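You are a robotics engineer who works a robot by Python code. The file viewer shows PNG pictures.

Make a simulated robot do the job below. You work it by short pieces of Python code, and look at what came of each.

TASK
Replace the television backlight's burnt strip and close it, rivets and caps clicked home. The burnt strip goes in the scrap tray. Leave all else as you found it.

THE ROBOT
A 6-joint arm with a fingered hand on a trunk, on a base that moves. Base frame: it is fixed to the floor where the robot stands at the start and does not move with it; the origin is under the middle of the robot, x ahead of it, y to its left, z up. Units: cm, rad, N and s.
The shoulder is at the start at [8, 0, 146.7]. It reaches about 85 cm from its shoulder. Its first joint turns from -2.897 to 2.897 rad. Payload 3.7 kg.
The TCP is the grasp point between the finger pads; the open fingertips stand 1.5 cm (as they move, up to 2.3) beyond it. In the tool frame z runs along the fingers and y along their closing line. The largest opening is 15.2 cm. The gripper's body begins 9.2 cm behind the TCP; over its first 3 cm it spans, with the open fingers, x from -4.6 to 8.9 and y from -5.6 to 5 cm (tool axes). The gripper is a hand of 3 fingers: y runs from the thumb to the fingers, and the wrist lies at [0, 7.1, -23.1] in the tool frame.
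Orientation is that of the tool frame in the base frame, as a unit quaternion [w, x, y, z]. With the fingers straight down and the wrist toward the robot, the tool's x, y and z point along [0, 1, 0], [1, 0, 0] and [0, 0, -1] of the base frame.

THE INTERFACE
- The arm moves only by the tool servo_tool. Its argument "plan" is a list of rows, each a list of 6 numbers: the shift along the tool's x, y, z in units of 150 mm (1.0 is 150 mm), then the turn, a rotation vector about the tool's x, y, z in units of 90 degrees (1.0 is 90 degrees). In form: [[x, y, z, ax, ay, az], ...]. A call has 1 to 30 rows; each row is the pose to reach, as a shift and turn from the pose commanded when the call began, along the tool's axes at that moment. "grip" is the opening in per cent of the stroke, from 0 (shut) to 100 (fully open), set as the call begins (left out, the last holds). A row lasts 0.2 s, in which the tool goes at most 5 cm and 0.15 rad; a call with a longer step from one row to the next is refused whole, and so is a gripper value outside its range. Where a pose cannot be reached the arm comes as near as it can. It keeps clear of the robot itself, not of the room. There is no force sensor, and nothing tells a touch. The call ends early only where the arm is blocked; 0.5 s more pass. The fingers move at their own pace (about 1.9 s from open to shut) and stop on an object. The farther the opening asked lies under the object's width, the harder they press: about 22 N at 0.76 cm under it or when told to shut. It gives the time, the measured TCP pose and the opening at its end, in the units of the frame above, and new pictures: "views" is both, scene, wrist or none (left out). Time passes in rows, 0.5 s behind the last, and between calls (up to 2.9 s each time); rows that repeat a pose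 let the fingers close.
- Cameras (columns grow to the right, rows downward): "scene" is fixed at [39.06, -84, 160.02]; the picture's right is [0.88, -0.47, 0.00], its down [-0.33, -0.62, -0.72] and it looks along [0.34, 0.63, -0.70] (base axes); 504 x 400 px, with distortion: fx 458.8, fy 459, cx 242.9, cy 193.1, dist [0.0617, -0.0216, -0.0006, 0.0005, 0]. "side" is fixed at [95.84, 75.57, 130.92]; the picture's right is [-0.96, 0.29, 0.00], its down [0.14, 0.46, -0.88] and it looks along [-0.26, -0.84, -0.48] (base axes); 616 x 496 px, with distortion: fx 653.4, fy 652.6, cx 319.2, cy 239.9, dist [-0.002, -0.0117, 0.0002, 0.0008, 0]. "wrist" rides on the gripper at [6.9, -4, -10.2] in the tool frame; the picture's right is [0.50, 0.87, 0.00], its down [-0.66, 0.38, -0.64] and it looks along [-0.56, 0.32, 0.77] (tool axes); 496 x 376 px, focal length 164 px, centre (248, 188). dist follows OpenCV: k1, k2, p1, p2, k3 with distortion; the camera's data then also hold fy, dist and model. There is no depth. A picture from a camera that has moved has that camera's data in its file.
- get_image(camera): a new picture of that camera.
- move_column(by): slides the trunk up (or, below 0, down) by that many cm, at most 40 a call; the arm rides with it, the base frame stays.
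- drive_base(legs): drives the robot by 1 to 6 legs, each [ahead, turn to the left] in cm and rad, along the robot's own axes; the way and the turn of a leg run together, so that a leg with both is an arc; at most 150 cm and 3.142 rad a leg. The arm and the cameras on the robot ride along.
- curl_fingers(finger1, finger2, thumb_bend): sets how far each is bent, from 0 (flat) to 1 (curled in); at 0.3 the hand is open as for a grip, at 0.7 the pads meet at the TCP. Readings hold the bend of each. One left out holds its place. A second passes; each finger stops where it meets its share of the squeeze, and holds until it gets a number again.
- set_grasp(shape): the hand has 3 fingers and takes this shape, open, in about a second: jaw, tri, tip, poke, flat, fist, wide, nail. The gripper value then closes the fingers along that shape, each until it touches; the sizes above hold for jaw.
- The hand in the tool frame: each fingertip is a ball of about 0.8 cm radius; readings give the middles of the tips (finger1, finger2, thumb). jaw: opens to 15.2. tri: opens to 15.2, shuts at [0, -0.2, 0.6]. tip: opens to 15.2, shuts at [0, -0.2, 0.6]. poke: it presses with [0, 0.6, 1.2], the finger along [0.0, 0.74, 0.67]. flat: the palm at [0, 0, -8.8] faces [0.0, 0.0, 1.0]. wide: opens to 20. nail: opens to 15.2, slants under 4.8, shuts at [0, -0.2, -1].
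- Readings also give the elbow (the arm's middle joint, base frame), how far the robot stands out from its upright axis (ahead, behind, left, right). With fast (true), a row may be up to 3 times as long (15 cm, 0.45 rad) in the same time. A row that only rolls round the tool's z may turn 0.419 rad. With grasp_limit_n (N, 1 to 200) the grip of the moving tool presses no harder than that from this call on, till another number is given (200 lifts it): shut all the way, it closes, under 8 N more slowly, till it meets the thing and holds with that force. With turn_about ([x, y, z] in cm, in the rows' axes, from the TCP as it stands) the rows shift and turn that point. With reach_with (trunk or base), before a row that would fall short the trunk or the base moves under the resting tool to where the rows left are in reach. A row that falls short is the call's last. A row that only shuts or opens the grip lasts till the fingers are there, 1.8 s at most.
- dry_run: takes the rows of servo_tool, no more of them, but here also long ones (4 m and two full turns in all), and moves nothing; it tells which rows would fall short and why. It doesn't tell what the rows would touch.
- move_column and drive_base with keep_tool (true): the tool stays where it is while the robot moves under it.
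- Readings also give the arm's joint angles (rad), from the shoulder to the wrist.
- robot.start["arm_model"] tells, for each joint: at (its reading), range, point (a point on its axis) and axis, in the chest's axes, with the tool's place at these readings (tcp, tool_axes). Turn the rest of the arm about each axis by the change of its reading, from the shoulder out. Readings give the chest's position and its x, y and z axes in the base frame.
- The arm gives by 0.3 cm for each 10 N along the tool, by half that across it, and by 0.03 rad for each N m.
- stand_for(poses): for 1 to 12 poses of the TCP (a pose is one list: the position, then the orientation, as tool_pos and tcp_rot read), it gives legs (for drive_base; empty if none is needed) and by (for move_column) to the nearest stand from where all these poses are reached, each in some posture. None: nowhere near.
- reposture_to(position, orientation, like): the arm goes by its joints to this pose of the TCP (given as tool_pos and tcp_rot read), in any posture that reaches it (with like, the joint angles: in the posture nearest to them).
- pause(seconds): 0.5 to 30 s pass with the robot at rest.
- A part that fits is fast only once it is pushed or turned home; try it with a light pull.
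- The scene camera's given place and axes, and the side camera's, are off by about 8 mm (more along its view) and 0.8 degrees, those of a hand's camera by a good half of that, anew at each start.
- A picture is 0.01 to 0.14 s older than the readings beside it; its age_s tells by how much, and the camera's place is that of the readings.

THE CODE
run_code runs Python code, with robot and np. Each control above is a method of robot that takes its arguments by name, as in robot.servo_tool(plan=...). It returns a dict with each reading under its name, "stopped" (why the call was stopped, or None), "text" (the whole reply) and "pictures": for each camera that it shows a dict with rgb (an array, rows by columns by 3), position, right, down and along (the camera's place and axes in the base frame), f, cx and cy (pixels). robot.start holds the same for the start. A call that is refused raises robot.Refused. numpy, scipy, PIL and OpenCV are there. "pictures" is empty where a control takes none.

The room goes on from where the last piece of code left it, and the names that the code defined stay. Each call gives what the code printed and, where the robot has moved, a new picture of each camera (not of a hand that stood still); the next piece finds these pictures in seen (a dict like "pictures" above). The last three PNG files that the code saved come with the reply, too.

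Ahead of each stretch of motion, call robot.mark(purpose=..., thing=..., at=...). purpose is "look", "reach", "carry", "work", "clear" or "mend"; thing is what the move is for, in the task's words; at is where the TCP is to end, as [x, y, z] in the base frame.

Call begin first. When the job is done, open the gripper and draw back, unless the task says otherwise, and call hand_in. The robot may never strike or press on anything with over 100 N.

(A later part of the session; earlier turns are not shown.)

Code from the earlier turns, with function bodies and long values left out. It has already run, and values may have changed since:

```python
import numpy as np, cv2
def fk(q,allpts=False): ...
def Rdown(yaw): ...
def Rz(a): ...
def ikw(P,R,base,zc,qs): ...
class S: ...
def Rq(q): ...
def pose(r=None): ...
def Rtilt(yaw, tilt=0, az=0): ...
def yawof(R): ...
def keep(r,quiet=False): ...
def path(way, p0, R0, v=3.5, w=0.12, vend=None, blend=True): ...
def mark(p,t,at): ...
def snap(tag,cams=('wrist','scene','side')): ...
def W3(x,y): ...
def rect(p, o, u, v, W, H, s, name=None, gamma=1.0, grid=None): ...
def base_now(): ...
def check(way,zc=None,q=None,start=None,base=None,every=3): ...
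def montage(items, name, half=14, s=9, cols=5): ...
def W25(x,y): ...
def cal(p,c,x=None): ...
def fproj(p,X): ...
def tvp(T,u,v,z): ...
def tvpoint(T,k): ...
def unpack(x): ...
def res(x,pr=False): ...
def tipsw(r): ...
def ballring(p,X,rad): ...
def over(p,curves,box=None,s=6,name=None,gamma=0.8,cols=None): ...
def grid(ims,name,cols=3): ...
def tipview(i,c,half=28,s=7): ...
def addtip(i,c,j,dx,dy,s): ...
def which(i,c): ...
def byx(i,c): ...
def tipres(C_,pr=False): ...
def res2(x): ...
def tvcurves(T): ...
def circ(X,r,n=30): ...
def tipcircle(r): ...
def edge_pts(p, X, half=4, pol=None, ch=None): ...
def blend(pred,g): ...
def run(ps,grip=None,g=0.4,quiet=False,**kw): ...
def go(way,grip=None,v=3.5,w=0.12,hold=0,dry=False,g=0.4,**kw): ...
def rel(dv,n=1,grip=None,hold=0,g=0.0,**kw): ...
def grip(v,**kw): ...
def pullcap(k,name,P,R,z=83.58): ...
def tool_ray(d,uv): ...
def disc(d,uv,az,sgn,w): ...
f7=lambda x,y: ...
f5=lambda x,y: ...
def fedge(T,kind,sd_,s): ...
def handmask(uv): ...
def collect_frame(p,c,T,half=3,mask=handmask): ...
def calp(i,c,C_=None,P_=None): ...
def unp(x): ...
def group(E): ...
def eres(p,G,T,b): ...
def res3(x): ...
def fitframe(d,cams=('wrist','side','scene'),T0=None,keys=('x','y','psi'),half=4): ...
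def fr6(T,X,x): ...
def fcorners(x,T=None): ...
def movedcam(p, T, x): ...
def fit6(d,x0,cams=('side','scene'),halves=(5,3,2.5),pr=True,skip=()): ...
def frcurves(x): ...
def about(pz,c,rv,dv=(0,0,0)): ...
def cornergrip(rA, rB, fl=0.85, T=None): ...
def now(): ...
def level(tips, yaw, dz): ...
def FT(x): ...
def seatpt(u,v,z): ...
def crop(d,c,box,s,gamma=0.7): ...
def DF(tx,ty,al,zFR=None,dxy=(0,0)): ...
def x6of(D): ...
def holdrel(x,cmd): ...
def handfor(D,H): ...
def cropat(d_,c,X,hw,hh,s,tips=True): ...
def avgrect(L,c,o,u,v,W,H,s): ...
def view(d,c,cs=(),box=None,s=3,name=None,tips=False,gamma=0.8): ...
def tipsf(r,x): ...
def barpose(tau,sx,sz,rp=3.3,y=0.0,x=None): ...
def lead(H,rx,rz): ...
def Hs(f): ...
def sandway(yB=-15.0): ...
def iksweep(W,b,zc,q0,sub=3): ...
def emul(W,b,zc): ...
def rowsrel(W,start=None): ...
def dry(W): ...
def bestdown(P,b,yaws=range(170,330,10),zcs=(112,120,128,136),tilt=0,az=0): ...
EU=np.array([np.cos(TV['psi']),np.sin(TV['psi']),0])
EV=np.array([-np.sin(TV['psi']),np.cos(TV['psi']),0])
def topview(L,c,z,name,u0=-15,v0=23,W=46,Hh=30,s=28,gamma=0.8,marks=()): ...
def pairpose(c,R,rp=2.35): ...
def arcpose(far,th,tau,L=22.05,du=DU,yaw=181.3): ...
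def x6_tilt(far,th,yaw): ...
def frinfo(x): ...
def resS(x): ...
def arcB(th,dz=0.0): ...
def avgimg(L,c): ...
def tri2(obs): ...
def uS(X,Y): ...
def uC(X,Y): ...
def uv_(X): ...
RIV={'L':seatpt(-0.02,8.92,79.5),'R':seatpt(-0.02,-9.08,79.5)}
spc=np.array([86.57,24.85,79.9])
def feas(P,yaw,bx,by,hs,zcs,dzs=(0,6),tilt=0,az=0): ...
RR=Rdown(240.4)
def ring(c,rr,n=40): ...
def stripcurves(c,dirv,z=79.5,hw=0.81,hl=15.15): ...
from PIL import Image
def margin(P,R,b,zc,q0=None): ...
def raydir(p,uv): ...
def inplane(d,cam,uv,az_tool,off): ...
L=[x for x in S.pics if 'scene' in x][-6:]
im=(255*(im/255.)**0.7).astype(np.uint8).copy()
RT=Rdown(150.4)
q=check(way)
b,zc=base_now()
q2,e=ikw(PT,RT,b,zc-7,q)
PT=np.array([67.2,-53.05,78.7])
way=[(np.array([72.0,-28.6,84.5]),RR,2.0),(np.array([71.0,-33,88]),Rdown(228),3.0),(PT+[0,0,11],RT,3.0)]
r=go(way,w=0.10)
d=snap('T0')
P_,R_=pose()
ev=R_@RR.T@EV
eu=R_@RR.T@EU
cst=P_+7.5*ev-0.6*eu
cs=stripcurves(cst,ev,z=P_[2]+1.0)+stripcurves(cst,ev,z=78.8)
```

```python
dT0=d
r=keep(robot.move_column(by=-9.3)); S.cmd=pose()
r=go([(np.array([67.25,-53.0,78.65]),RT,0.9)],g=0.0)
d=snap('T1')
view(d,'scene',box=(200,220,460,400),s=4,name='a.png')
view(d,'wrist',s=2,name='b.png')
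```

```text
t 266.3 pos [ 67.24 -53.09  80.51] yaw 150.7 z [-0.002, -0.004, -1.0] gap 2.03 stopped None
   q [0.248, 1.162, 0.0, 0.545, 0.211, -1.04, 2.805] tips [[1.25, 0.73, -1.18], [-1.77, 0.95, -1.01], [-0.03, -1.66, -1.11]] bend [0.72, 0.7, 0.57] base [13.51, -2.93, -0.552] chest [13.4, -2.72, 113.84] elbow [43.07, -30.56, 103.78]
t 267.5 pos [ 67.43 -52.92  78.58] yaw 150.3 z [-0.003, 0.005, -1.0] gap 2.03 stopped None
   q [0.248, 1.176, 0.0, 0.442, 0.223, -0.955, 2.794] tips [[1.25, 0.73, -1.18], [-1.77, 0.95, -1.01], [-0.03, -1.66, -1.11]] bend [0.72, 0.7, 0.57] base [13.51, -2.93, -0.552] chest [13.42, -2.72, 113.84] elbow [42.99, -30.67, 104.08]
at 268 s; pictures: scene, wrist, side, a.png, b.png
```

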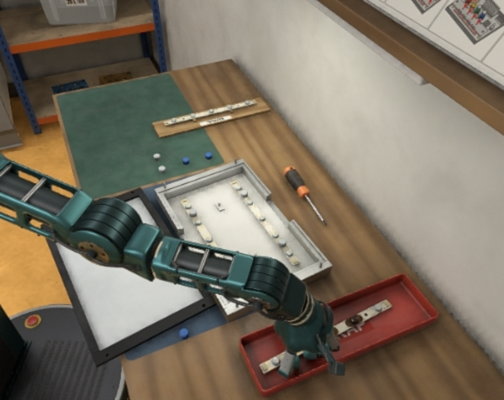

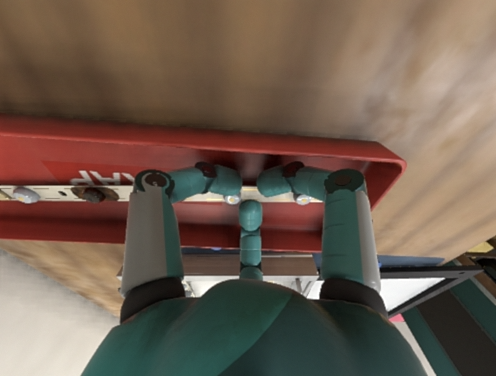

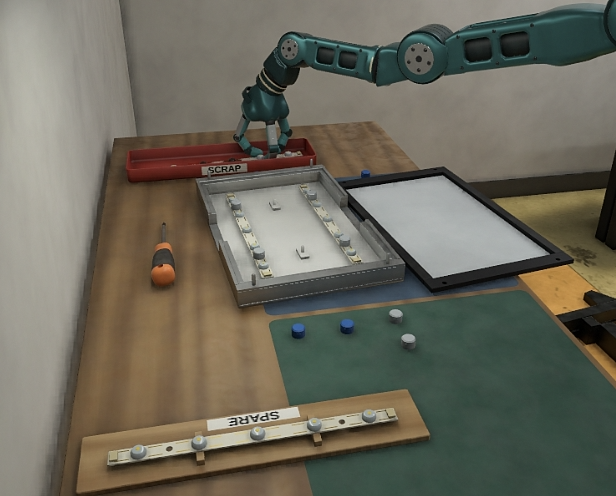

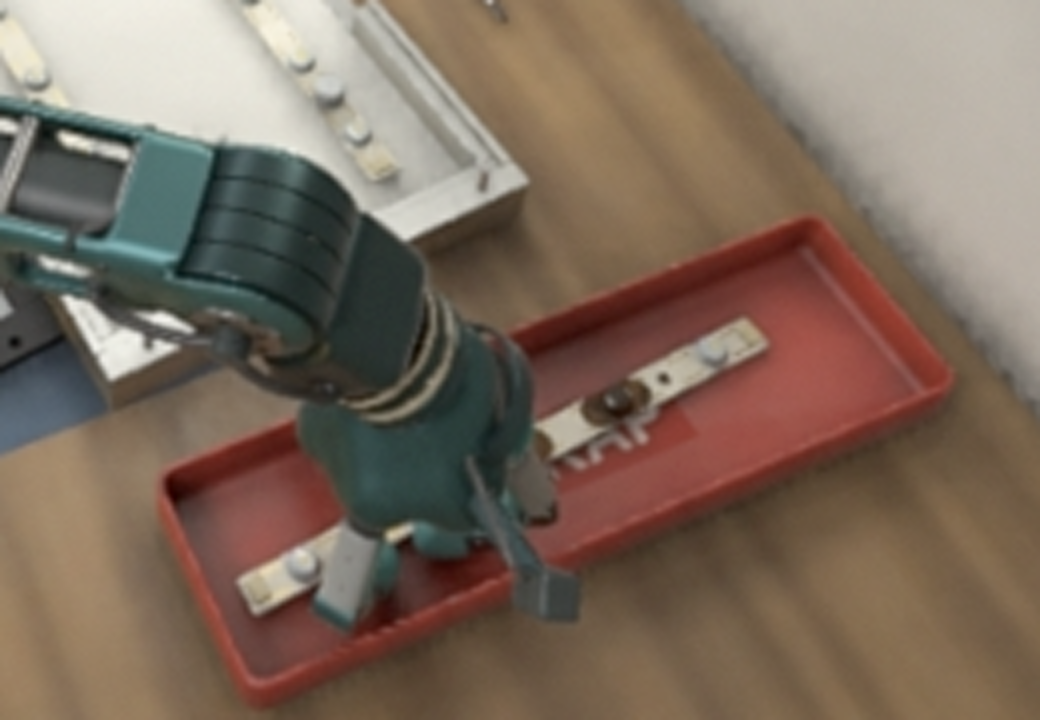

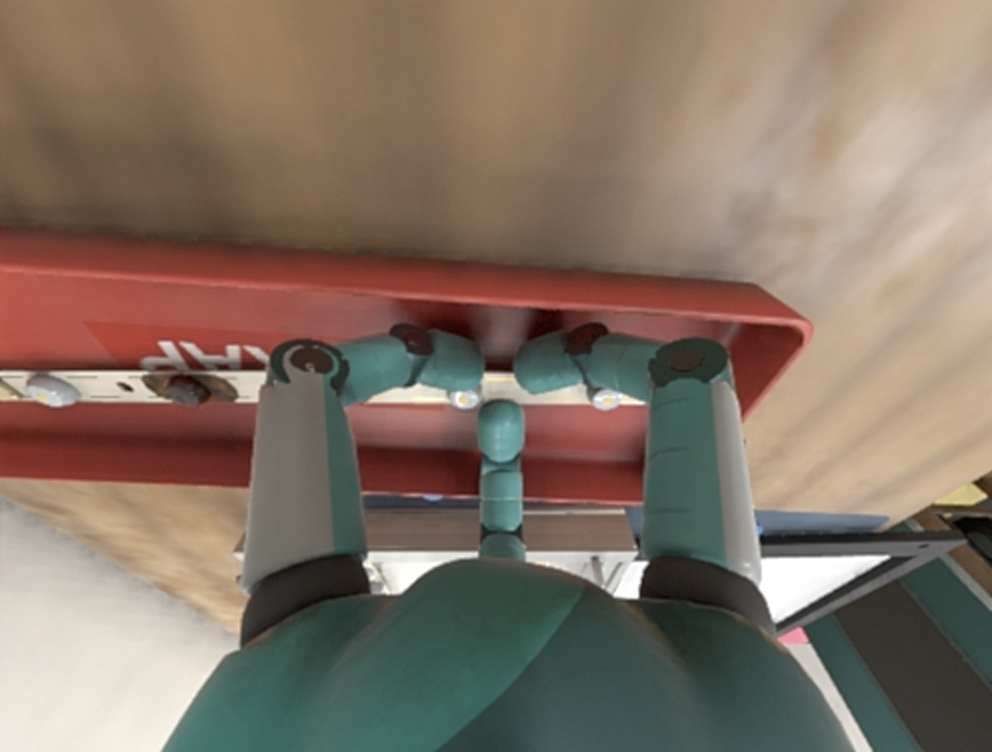

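```python
b,zc=base_now()
for tl in (5,7,9,11):
    Rn=Rtilt(152,tl,-45)
    q,e=ikw(np.array([67.6,-58.0,79.9]),Rn,b,zc,np.array(S.r['joint angles'])); print(tl,Rn[:,2],q,e)
```

```text
5 [ 0.062 -0.062 -0.996] [ 0.31   1.277  0.     0.235  0.348 -0.77   2.602] 1.1707246673837923
7 [ 0.086 -0.086 -0.993] [ 0.311  1.271  0.     0.235  0.364 -0.743  2.583] 0.5973232999368984
9 [ 0.111 -0.111 -0.988] [ 0.313  1.266  0.     0.235  0.382 -0.716  2.562] 0.032646984971492744
11 [ 0.135 -0.135 -0.982] [ 0.314  1.132  0.     0.523  0.342 -0.829  2.622] 6.496424798842845e-13
at 268 s; pictures: none, as the robot has not moved
```

```python
mark('clear','burnt strip (left in the scrap tray)',[67.25,-53.0,88])
r=grip(24)
r=go([(np.array([67.2,-53.05,80.5]),RT,1.0)],g=0.0)
d=snap('T2')
view(d,'scene',box=(200,220,460,400),s=4,name='a.png')
view(d,'wrist',s=2,name='b.png')
```

```text
t 268.5 pos [ 67.43 -52.95  78.6 ] yaw 150.3 z [-0.0, 0.004, -1.0] gap 3.56 stopped None
   q [0.248, 1.176, 0.0, 0.443, 0.225, -0.955, 2.793] tips [[2.3, 1.25, -1.02], [-2.28, 1.39, -1.0], [-0.01, -2.65, -0.99]] bend [0.65, 0.65, 0.52] base [13.51, -2.93, -0.552] chest [13.41, -2.73, 113.84] elbow [42.99, -30.67, 104.08]
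t 269.7 pos [ 67.31 -52.99  80.42] yaw 150.3 z [-0.0, 0.004, -1.0] gap 3.72 stopped None
   q [0.248, 1.168, 0.0, 0.532, 0.213, -1.035, 2.813] tips [[2.3, 1.25, -1.02], [-2.28, 1.39, -1.0], [-0.01, -2.65, -0.99]] bend [0.65, 0.66, 0.52] base [13.51, -2.93, -0.552] chest [13.41, -2.72, 113.84] elbow [42.86, -30.48, 103.56]
at 270 s; pictures: scene, wrist, side, a.png, b.png
```

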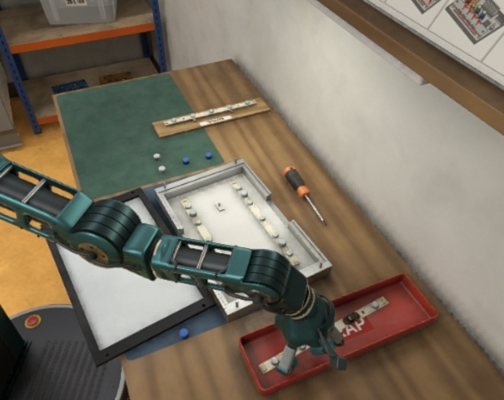

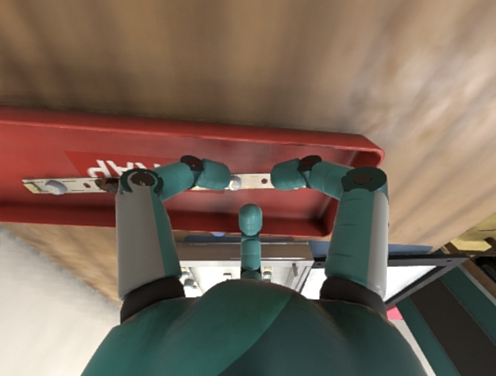

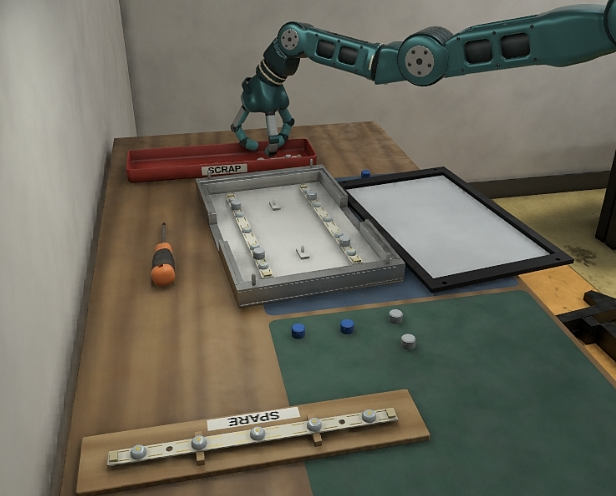

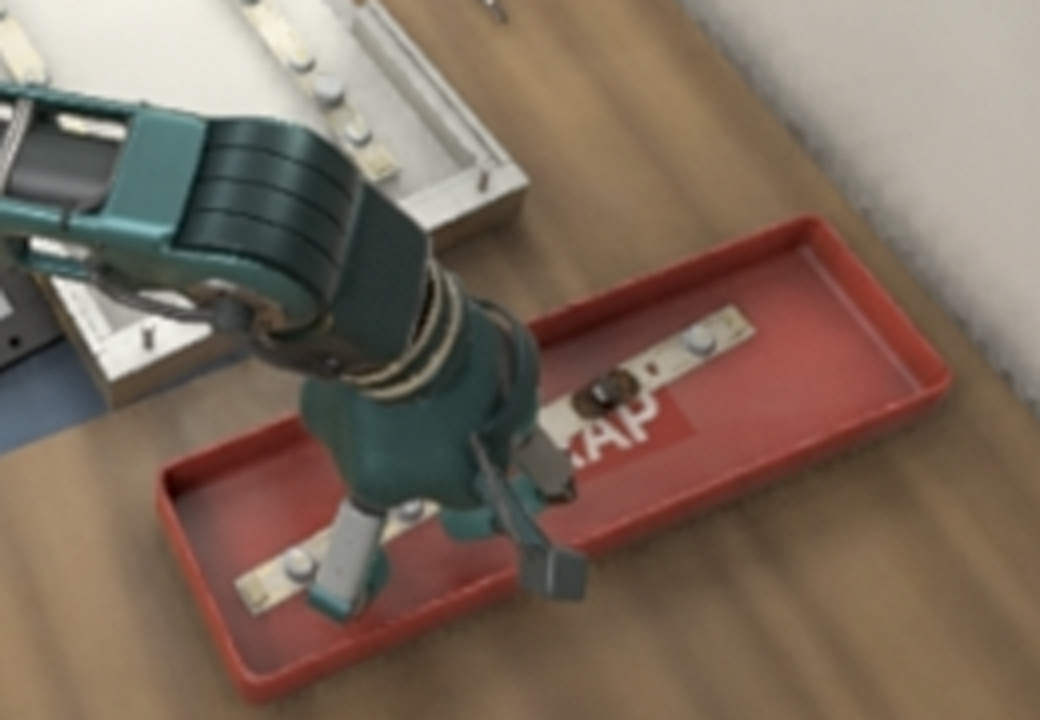

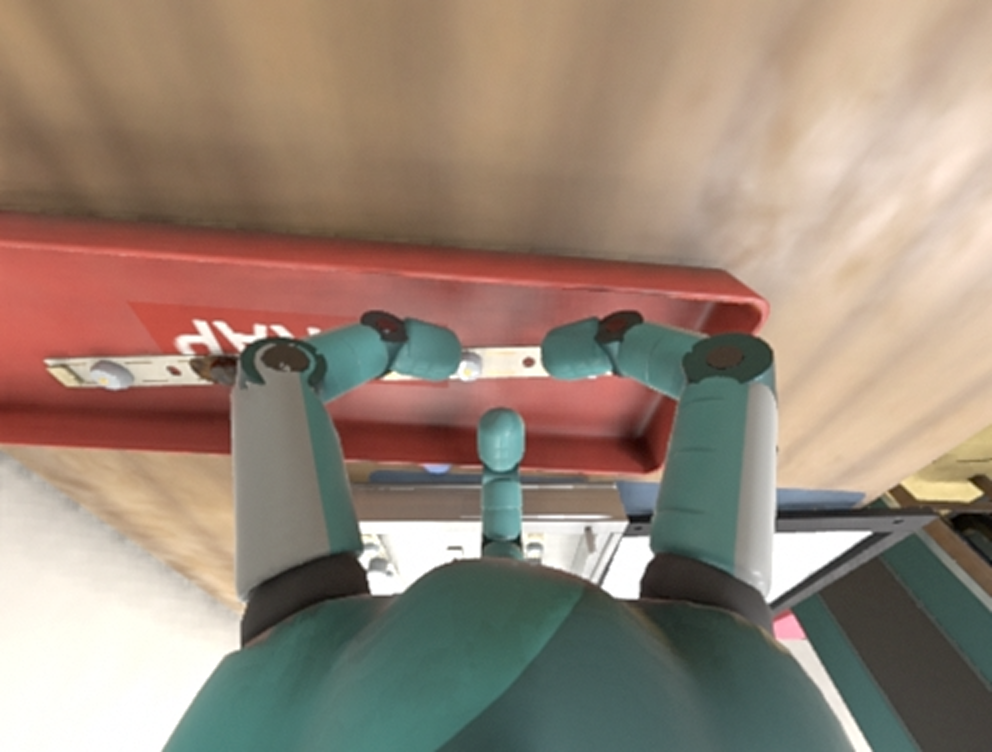

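```python
b,zc=base_now()
RS=Rdown(265.4); RP=Rdown(180.4)
spd=np.array([np.cos(np.radians(-4.6)),np.sin(np.radians(-4.6)),0])
GS=np.array([77.62,25.69,79.2])-0.7*spd+0.5*RS[:,1]
GP=RIV['L']+0.7*EV+0.5*RP[:,1]; GP[2]=79.1
print(GS,GP)
for h in (0.0,0.2,0.3,0.4,0.5,0.6):
    out=[]
    for z_ in (104,108,112,116,120,124):
        q,e,m=margin(GS,RS,(b[0],b[1],h),z_,np.array([0.1,1.0,0,0.6,0.6,-1.5,1.8]))
        q2,e2,m2=margin(GS+[0,0,6],RS,(b[0],b[1],h),z_,q)
        out.append('%d e%.2f/%.2f m%.2f/%.2f'%(z_,e,e2,m,m2))
    print('pick h',h,' | '.join(out))
for h in (0.0,0.2,0.3,0.4,0.5,0.6):
    out=[]
    for z_ in (104,108,112,116,120,124):
        q,e,m=margin(GP,RP,(b[0],b[1],h),z_,np.array([0.5,0.6,0,1.4,0.3,-1.6,2.7]))
        q2,e2,m2=margin(GP+[0,0,6],RP,(b[0],b[1],h),z_,q)
        el=Rz(h)@fk(q,True)[1][3]+[b[0],b[1],z_]
        out.append('%d e%.2f/%.2f m%.2f/%.2f el%.0f'%(z_,e,e2,m,m2,el[2]))
    print('place h',h,' | '.join(out))
```

```text
[76.882 25.248 79.2  ] [ 70.824 -10.928  79.1  ]
pick h 0.0 104 e0.00/0.00 m0.40/0.32 | 108 e0.00/0.00 m0.47/0.37 | 112 e0.00/0.00 m0.56/0.43 | 116 e0.00/0.00 m0.42/0.51 | 120 e0.53/0.00 m0.20/0.53 | 124 e1.58/0.09 m0.20/0.20
pick h 0.2 104 e0.00/0.00 m0.36/0.29 | 108 e0.00/0.00 m0.43/0.33 | 112 e0.00/0.00 m0.52/0.39 | 116 e0.00/0.00 m0.52/0.47 | 120 e0.23/0.00 m0.20/0.57 | 124 e1.27/0.00 m0.20/0.39
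pick h 0.3 104 e0.00/0.00 m0.35/0.27 | 108 e0.00/0.00 m0.42/0.32 | 112 e0.00/0.00 m0.51/0.38 | 116 e0.00/0.00 m0.53/0.46 | 120 e0.18/0.00 m0.20/0.56 | 124 e1.22/0.00 m0.20/0.41
pick h 0.4 104 e0.00/0.00 m0.34/0.27 | 108 e0.00/0.00 m0.41/0.32 | 112 e0.00/0.00 m0.50/0.38 | 116 e0.00/0.00 m0.53/0.45 | 120 e0.20/0.00 m0.20/0.55 | 124 e1.24/0.00 m0.20/0.40
pick h 0.5 104 e0.00/0.00 m0.34/0.27 | 108 e0.00/0.00 m0.41/0.31 | 112 e0.00/0.00 m0.50/0.38 | 116 e0.00/0.00 m0.50/0.45 | 120 e0.29/0.00 m0.20/0.55 | 124 e1.33/0.00 m0.20/0.36
pick h 0.6 104 e0.00/0.00 m0.35/0.27 | 108 e0.00/0.00 m0.42/0.32 | 112 e0.00/0.00 m0.51/0.38 | 116 e0.00/0.00 m0.45/0.46 | 120 e0.45/0.00 m0.20/0.55 | 124 e1.49/0.00 m0.20/0.20
place h 0.0 104 e0.87/1.47 m0.00/0.00 el82 | 108 e0.43/1.08 m0.00/0.00 el84 | 112 e0.00/0.65 m0.00/0.00 el86 | 116 e0.00/0.20 m0.02/0.00 el89 | 120 e0.00/0.00 m0.03/0.01 el91 | 124 e0.00/0.00 m0.05/0.02 el95
place h 0.2 104 e0.19/0.88 m0.00/0.00 el82 | 108 e0.00/0.43 m0.01/0.00 el84 | 112 e0.00/0.00 m0.03/0.00 el86 | 116 e0.00/0.00 m0.04/0.02 el89 | 120 e0.00/0.00 m0.06/0.04 el92 | 124 e0.00/0.00 m0.08/0.05 el95
place h 0.3 104 e0.00/0.58 m0.00/0.00 el82 | 108 e0.00/0.11 m0.02/0.00 el84 | 112 e0.00/0.00 m0.04/0.01 el86 | 116 e0.00/0.00 m0.06/0.03 el89 | 120 e0.00/0.00 m0.08/0.05 el92 | 124 e0.00/0.00 m0.10/0.07 el95
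place h 0.4 104 e0.00/0.28 m0.02/0.00 el83 | 108 e0.00/0.00 m0.03/0.01 el84 | 112 e0.00/0.00 m0.05/0.02 el87 | 116 e0.00/0.00 m0.07/0.04 el89 | 120 e0.00/0.00 m0.09/0.06 el92 | 124 e0.00/0.00 m0.12/0.08 el95
place h 0.5 104 e0.00/0.00 m0.03/0.00 el83 | 108 e0.00/0.00 m0.04/0.02 el85 | 112 e0.00/0.00 m0.06/0.04 el87 | 116 e0.00/0.00 m0.08/0.05 el90 | 120 e0.00/0.00 m0.11/0.07 el92 | 124 e0.00/0.00 m0.13/0.10 el96
place h 0.6 104 e0.00/0.00 m0.04/0.01 el83 | 108 e0.00/0.00 m0.06/0.03 el85 | 112 e0.00/0.00 m0.08/0.05 el87 | 116 e0.00/0.00 m0.10/0.07 el90 | 120 e0.00/0.00 m0.12/0.09 el93 | 124 e0.00/0.00 m0.15/0.11 el96
at 270 s; pictures: none, as the robot has not moved
```

```python
r=keep(robot.move_column(by=8.3)); S.cmd=pose()
mark('reach','spare strip',list(GS))
b,zc=base_now(); dh=0.5-b[2]
c0=np.array([r['robot x, y, heading'][0],r['robot x, y, heading'][1],0])
Rb=Rz(-dh)
Ppre=Rb@(GS+[0,0,9.5]-c0)+c0; Rpre=Rb@RS
print(Ppre,yawof(Rpre))
r=go([(Ppre,Rpre)],w=0.14)
r=keep(robot.drive_base(legs=[[0,float(dh)]])); S.cmd=pose()
d=snap('S0')
spcur=stripcurves(spc,spd,z=79.9)+[ring([77.62,25.69,79.9],0.33),ring([95.54,24.19,79.9],0.33)]
view(d,'wrist',cs=spcur,s=2,name='a.png')
```

```text
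t 271.4 pos [ 67.27 -53.04  88.65] yaw 150.3 z [-0.0, 0.004, -1.0] gap 3.72 stopped None
   q [0.25, 1.166, 0.0, 0.543, 0.213, -1.042, 2.813] tips [[2.3, 1.25, -1.02], [-2.28, 1.39, -1.0], [-0.01, -2.65, -0.99]] bend [0.65, 0.66, 0.52] base [13.51, -2.93, -0.552] chest [13.33, -2.69, 121.84] elbow [42.8, -30.6, 111.69]
[ 69.402 -43.992  88.7  ] 205.12483995223738
t 273.6 pos [ 69.41 -43.99  88.67] yaw 205.3 z [0.005, -0.008, -1.0] gap 3.72 stopped None
   q [0.194, 1.11, 0.0, 0.667, 0.639, -1.489, 1.988] tips [[2.3, 1.25, -1.02], [-2.28, 1.39, -1.0], [-0.01, -2.65, -0.99]] bend [0.65, 0.66, 0.52] base [13.51, -2.93, -0.552] chest [13.33, -2.69, 121.83] elbow [43.65, -28.94, 109.95]
t 276.7 pos [77.6  24.21 88.64] yaw 264.3 z [0.008, -0.0, -1.0] gap 3.72 stopped None
   q [0.194, 1.11, 0.0, 0.668, 0.639, -1.489, 1.991] tips [[2.3, 1.25, -1.02], [-2.28, 1.39, -1.0], [-0.01, -2.65, -0.99]] bend [0.65, 0.66, 0.52] base [13.1, -2.8, 0.472] chest [13.34, -2.71, 121.83] elbow [51.27, 10.04, 109.65]
at 277 s; pictures: scene, wrist, side, a.png
```

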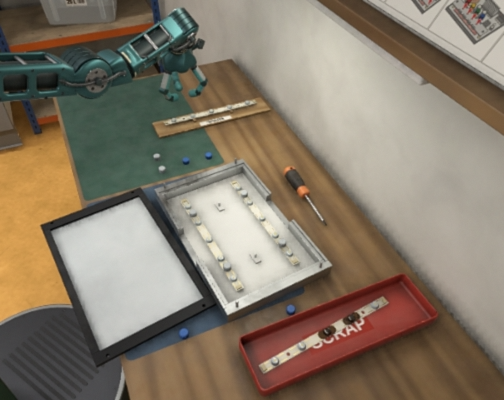

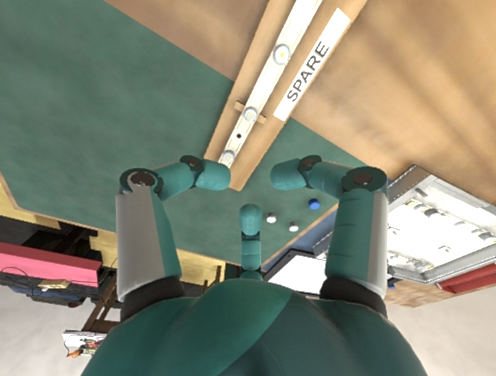

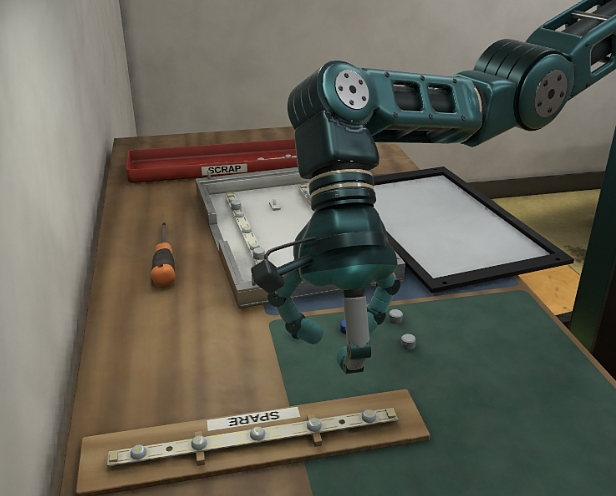

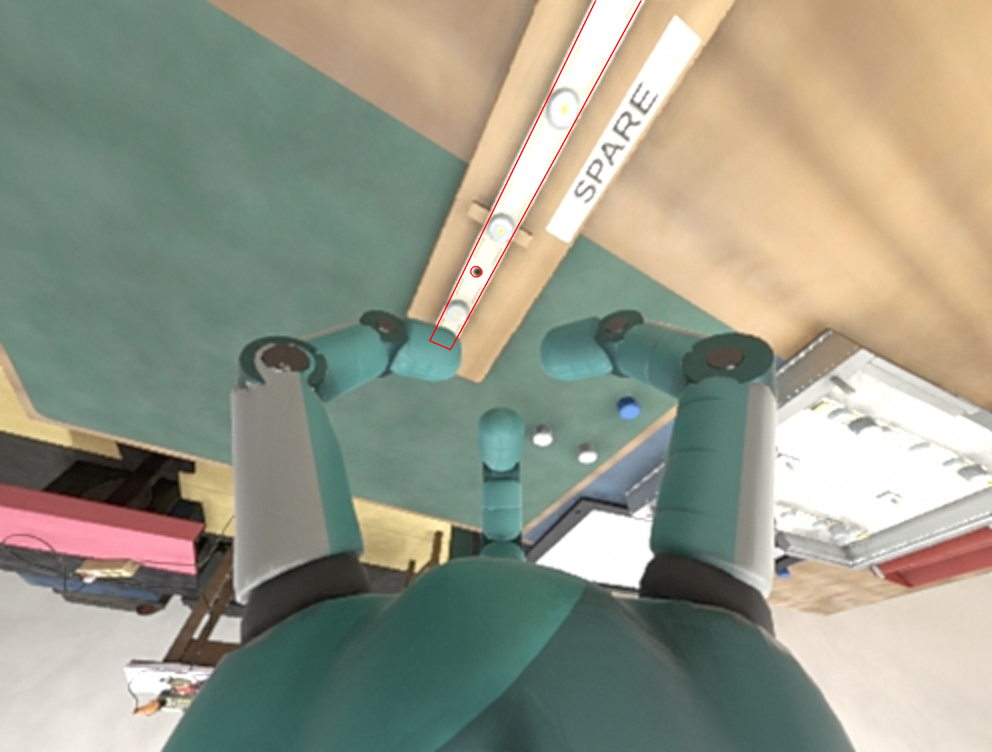

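```python
r=keep(robot.move_column(by=-5.7)); S.cmd=pose()
r=go([(GS+[0,0,2.0],RS,1.5)])
d=snap('S1')
view(d,'wrist',cs=spcur,box=(170,0,370,240),s=4,name='a.png',tips=True)
p=cal(d['side'],'side')
view(d,'side',cs=spcur,box=(90,350,440,490),s=3,name='b.png')
print(tipsw(r))
```

```text
t 278.0 pos [77.57 24.13 83.04] yaw 264.2 z [0.01, -0.001, -1.0] gap 3.72 stopped None
   q [0.194, 1.108, 0.0, 0.672, 0.639, -1.491, 1.991] tips [[2.3, 1.25, -1.02], [-2.28, 1.39, -1.0], [-0.01, -2.65, -0.99]] bend [0.65, 0.66, 0.52] base [13.11, -2.8, 0.47] chest [13.35, -2.67, 116.23] elbow [51.53, 9.67, 104.1]
t 279.3 pos [76.91 25.2  81.11] yaw 265.4 z [0.002, -0.0, -1.0] gap 3.72 stopped None
   q [0.175, 1.096, 0.0, 0.627, 0.646, -1.449, 1.96] tips [[2.3, 1.25, -1.02], [-2.28, 1.39, -1.0], [-0.01, -2.65, -0.99]] bend [0.65, 0.66, 0.52] base [13.11, -2.8, 0.47] chest [13.36, -2.67, 116.23] elbow [50.75, 10.39, 103.62]
[[79.101 23.77  82.134]
 [74.524 23.997 82.105]
 [77.11  27.842 82.1  ]]
at 279 s; pictures: scene, wrist, side, a.png, b.png
```

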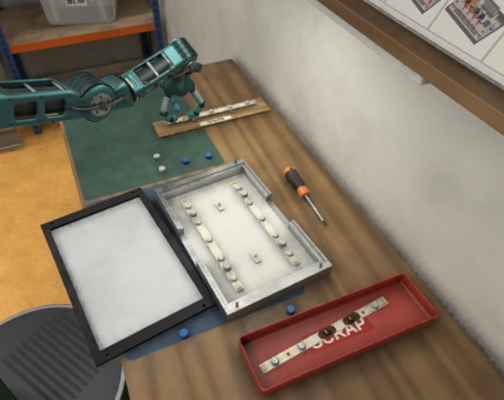

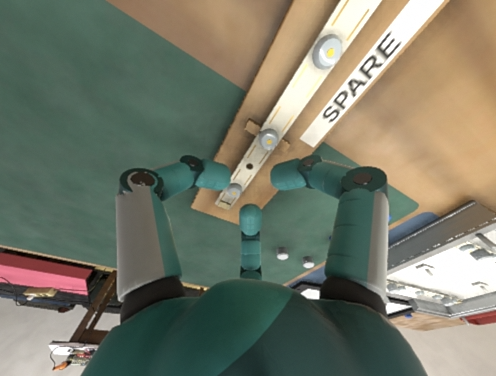

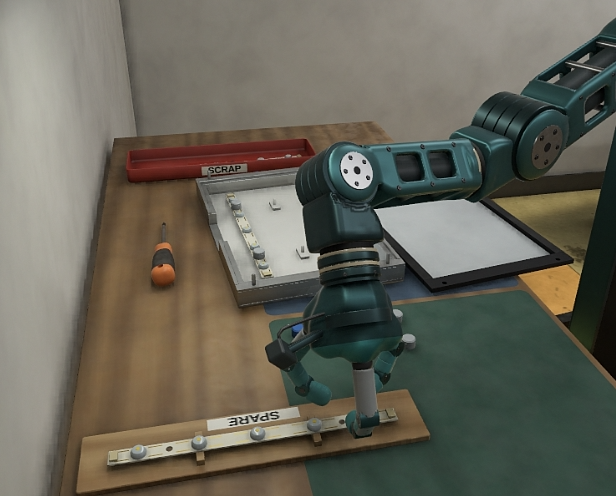

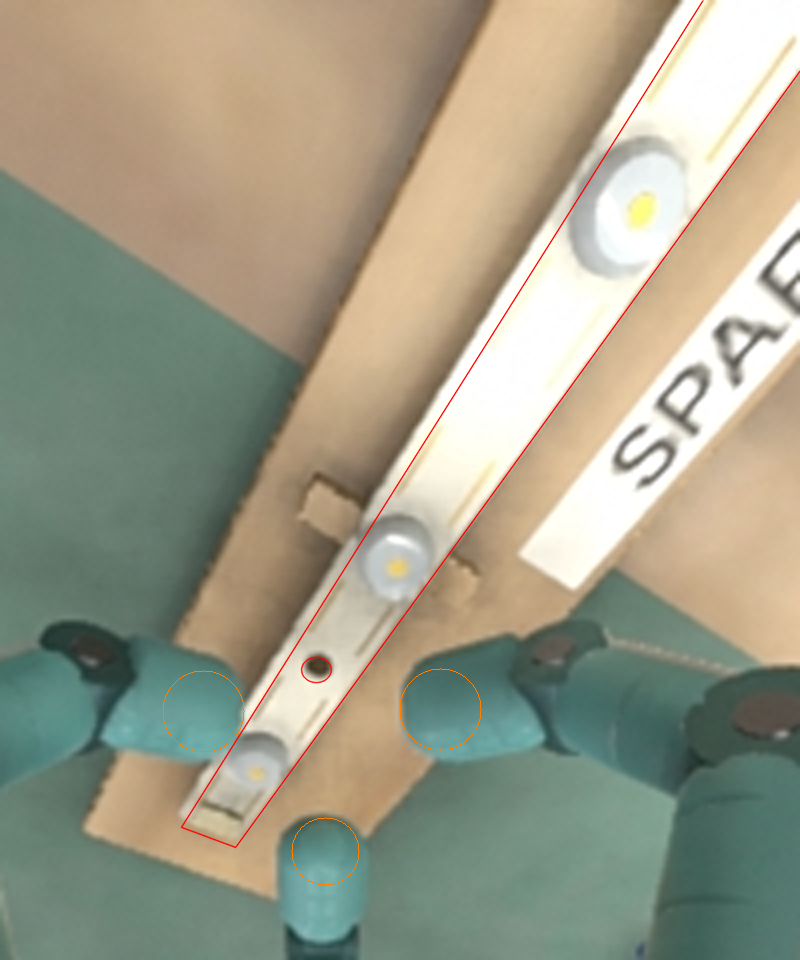

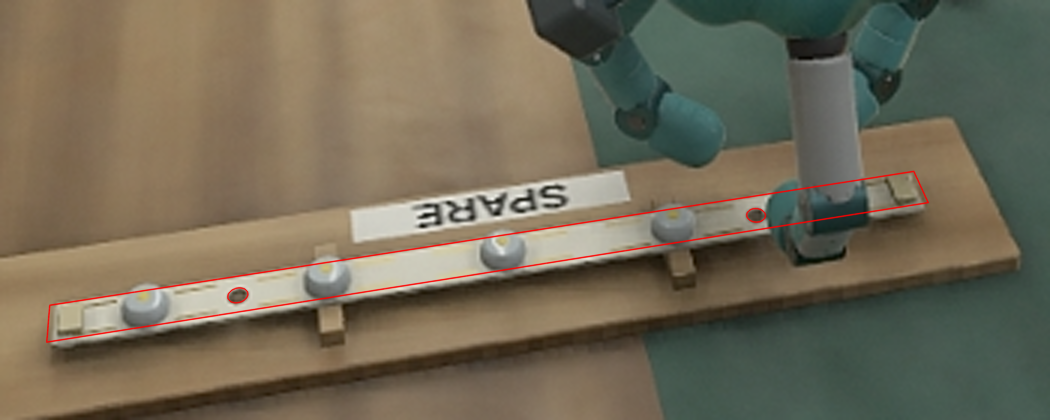

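```python
GS2=GS.copy(); GS2[2]=79.1; GS2[1]+=0.04
r=go([(GS2,RS,0.9)],g=0.0)
r=run([(GS2,RS)]*3,g=0.0,grip=10,grasp_limit_n=12); print(tipsw(r))
d=snap('S2')
view(d,'wrist',cs=spcur,box=(170,0,370,240),s=4,name='a.png',tips=True)
view(d,'side',cs=spcur,box=(90,350,440,490),s=3,name='b.png')
```

```text
t 280.4 pos [76.73 25.36 79.12] yaw 265.4 z [0.002, -0.0, -1.0] gap 3.72 stopped None
   q [0.173, 1.101, 0.0, 0.536, 0.653, -1.381, 1.909] tips [[2.3, 1.25, -1.02], [-2.28, 1.39, -1.0], [-0.01, -2.65, -0.99]] bend [0.65, 0.66, 0.52] base [13.11, -2.8, 0.47] chest [13.37, -2.67, 116.23] elbow [50.86, 10.3, 103.58]
t 281.8 pos [76.86 25.39 79.12] yaw 265.3 z [0.004, -0.0, -1.0] gap 2.14 stopped None
   q [0.173, 1.1, 0.0, 0.543, 0.653, -1.382, 1.911] tips [[1.44, 0.84, -1.13], [-1.37, 0.77, -0.94], [0.0, -2.08, -1.03]] bend [0.72, 0.72, 0.55] base [13.1, -2.8, 0.47] chest [13.34, -2.68, 116.23] elbow [50.89, 10.38, 103.98]
[[78.222 24.435 80.256]
 [75.428 24.735 80.054]
 [77.026 27.463 80.15 ]]
at 282 s; pictures: scene, wrist, side, a.png, b.png
```

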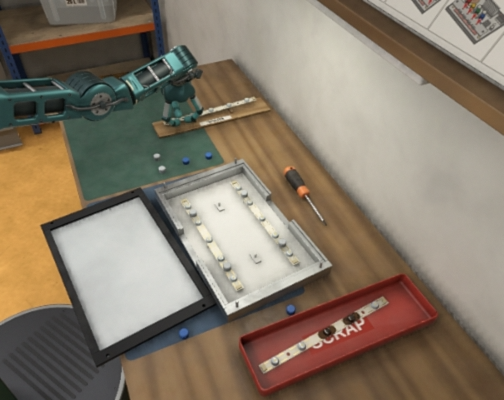

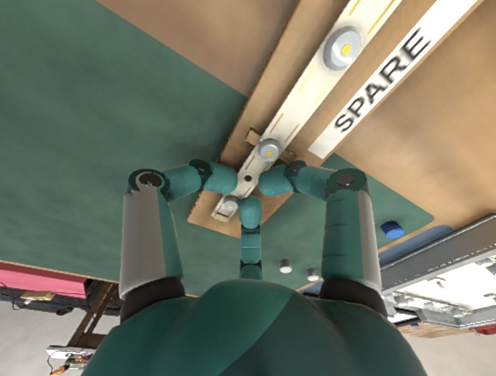

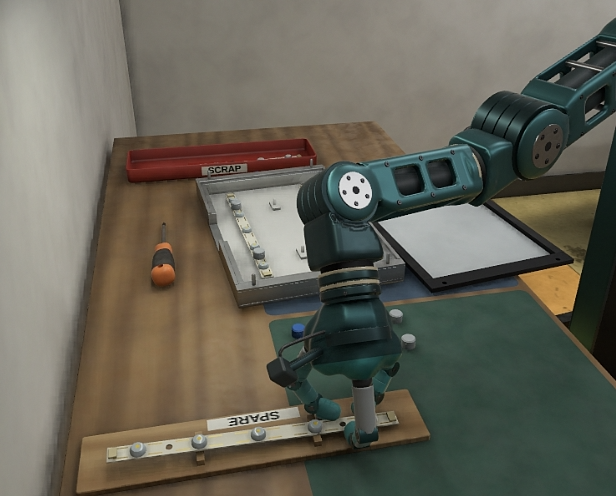

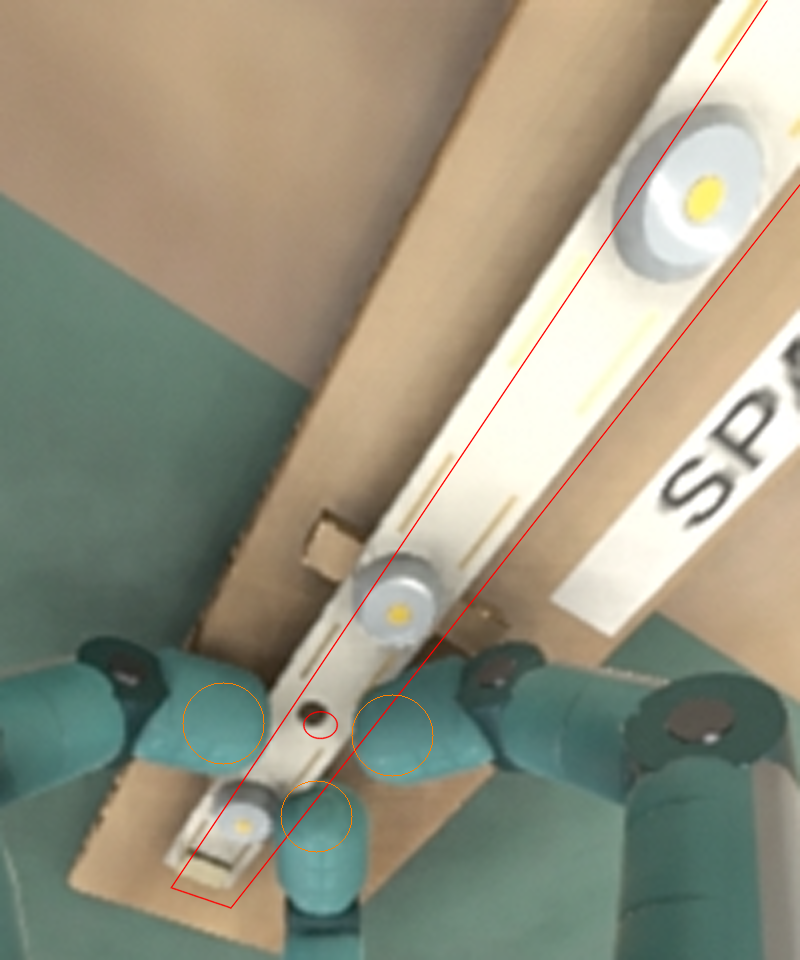

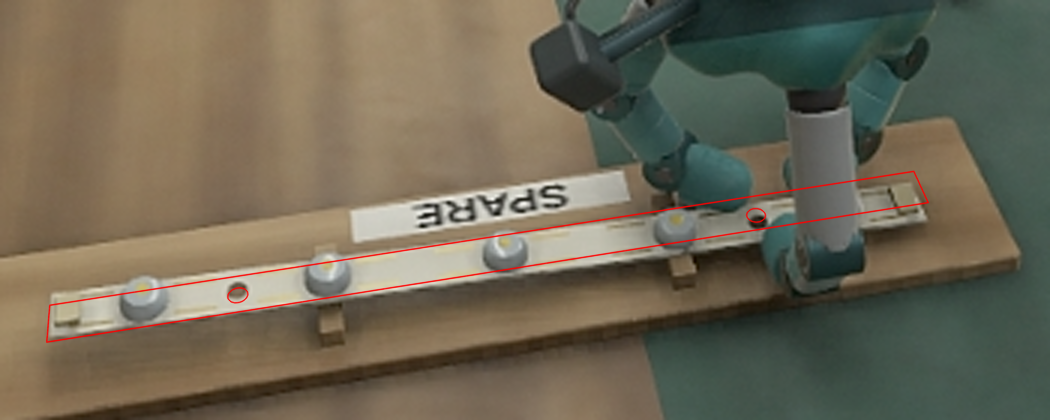

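```python
mark('carry','spare strip (onto the two posts)',list(GP))
r=keep(robot.move_column(by=6.5)); S.cmd=pose(); print(tipsw(r))
d=snap('S3'); dS3=d
dz=pose()[0]-np.array([76.86,25.39,79.12])
cs=[c+dz for c in spcur]
view(d,'wrist',cs=cs,box=(170,0,420,240),s=4,name='a.png',tips=True)
view(d,'side',cs=cs,box=(80,320,440,470),s=3,name='b.png')
view(d,'scene',cs=cs,box=(140,50,280,130),s=7,name='c.png')
```

```text
t 283.1 pos [76.66 25.38 85.51] yaw 265.5 z [-0.004, 0.0, -1.0] gap 2.14 stopped None
   q [0.173, 1.11, 0.0, 0.51, 0.654, -1.37, 1.901] tips [[1.44, 0.84, -1.13], [-1.43, 0.81, -1.14], [0.0, -2.08, -1.03]] bend [0.72, 0.72, 0.55] base [13.1, -2.8, 0.47] chest [13.41, -2.79, 122.83] elbow [51.23, 10.63, 110.61]
[[78.035 24.43  86.634]
 [75.176 24.684 86.656]
 [76.826 27.454 86.54 ]]
at 283 s; pictures: scene, wrist, side, a.png, b.png, c.png
```

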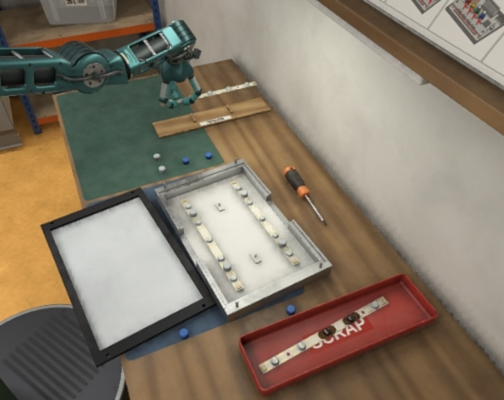

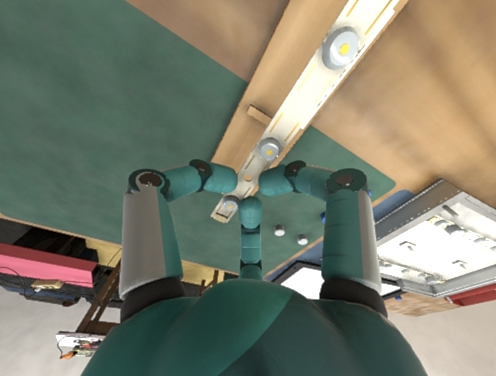

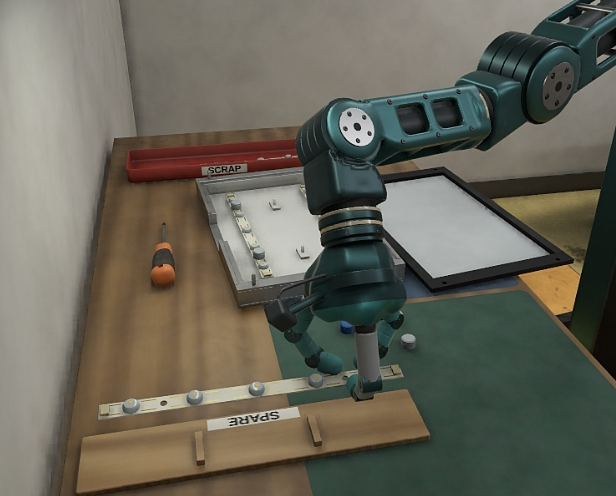

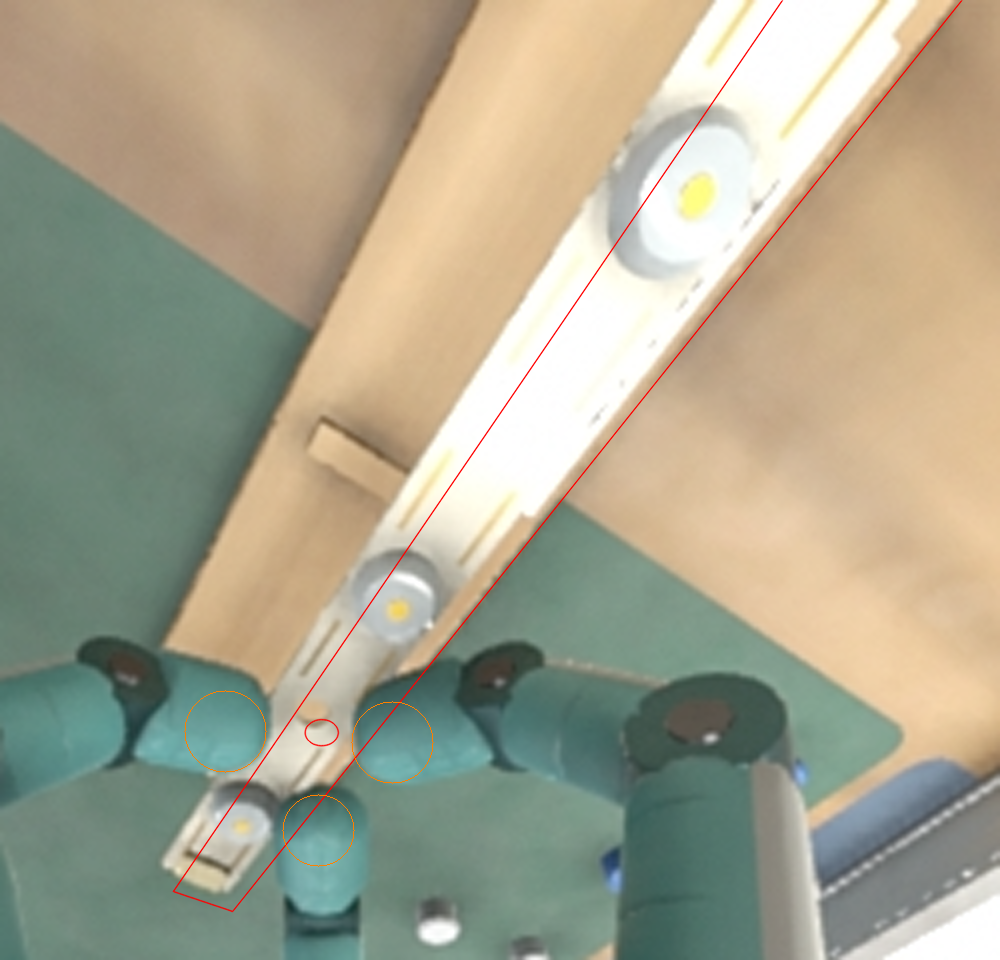

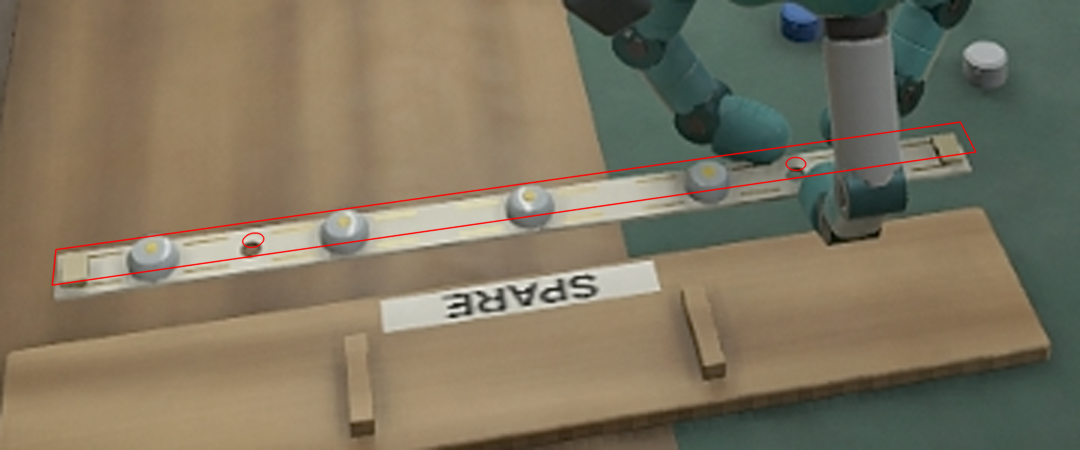

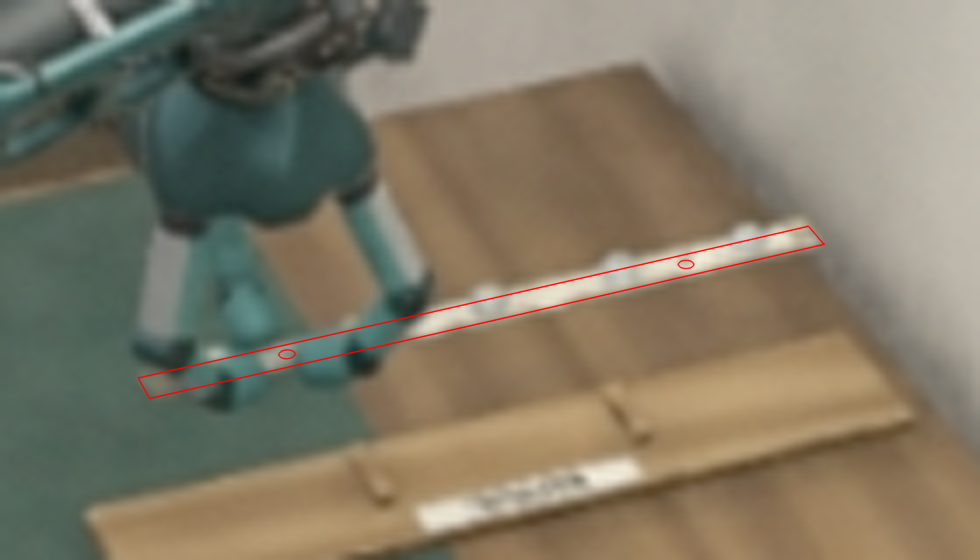

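```python
def multi(cam,n=4):
    return np.mean([robot.get_image(camera=cam)['pictures'][cam]['rgb'].astype(float) for _ in range(n)],0)
def avgsnap(tag,n=4,cams=('wrist','scene','side')):
    d=snap(tag,cams)
    for c in cams:
        d[c]=dict(d[c]); d[c]['rgb']=np.clip(np.round(multi(c,n)),0,255).astype(np.uint8)
    return d
def yellow(img,uv,rad):
    u,v=uv; x0,y0=int(round(u))-rad,int(round(v))-rad
    a=img[max(0,y0):y0+2*rad+1,max(0,x0):x0+2*rad+1].astype(float)
    w=(a[...,0]+a[...,1])/2-a[...,2]; w=w-np.median(w); w=np.clip(w-0.35*w.max(),0,None)
    yy,xx=np.mgrid[max(0,y0):max(0,y0)+a.shape[0],max(0,x0):max(0,x0)+a.shape[1]]
    return np.array([(w*xx).sum()/w.sum(),(w*yy).sum()/w.sum()])
dS3=avgsnap('S3a')
dS1=[x for x in S.pics if x['tag']=='S1'][0]
W1={0:(170+642/4-.5,210/4-.5),-6:(170+398/4-.5,568/4-.5),-12:(170+257/4-.5,773/4-.5)}
W3={0:(170+697/4-.5,196/4-.5),-6:(170+399/4-.5,610/4-.5),-12:(170+242/4-.5,827/4-.5)}
Y1w={s:yellow(dS1['wrist']['rgb'],u,{0:7,-6:4,-12:3}[s]) for s,u in W1.items()}
Y3w={s:yellow(dS3['wrist']['rgb'],u,{0:8,-6:4,-12:3}[s]) for s,u in W3.items()}
S1s={12:(90+143/3-.5,350+297/3-.5),6:(90+326/3-.5,350+269/3-.5),0:(90+502/3-.5,350+242/3-.5),-6:(90+673/3-.5,350+215/3-.5)}
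S3s={12:(80+152/3-.5,320+248/3-.5),6:(80+344/3-.5,320+222/3-.5),0:(80+530/3-.5,320+196/3-.5),-6:(80+708/3-.5,320+172/3-.5)}
Y1s={s:yellow(dS1['side']['rgb'],u,3) for s,u in S1s.items()}
Y3s={s:yellow(dS3['side']['rgb'],u,3) for s,u in S3s.items()}
print(Y1w,Y3w,Y1s,Y3s,sep='\n')
view(dS3,'side',box=(90,385,210,430),s=9,name='a.png',gamma=1.0)
view(dS3,'side',box=(295,355,415,400),s=9,name='b.png',gamma=1.0)
view(dS3,'wrist',box=(200,130,300,230),s=10,name='c.png',gamma=1.3)
```

```text
{0: array([329.985,  52.316]), -6: array([268.937, 141.525]), -12: array([233.697, 193.027])}
{0: array([343.894,  48.672]), -6: array([269.11 , 152.074]), -12: array([230.02 , 206.186])}
{12: array([137.368, 448.061]), 6: array([198.153, 438.713]), 0: array([256.991, 429.619]), -6: array([313.914, 420.805])}
{12: array([129.998, 402.063]), 6: array([194.138, 393.319]), 0: array([255.99 , 384.872]), -6: array([315.724, 376.765])}
at 283 s; pictures: a.png, b.png, c.png
```

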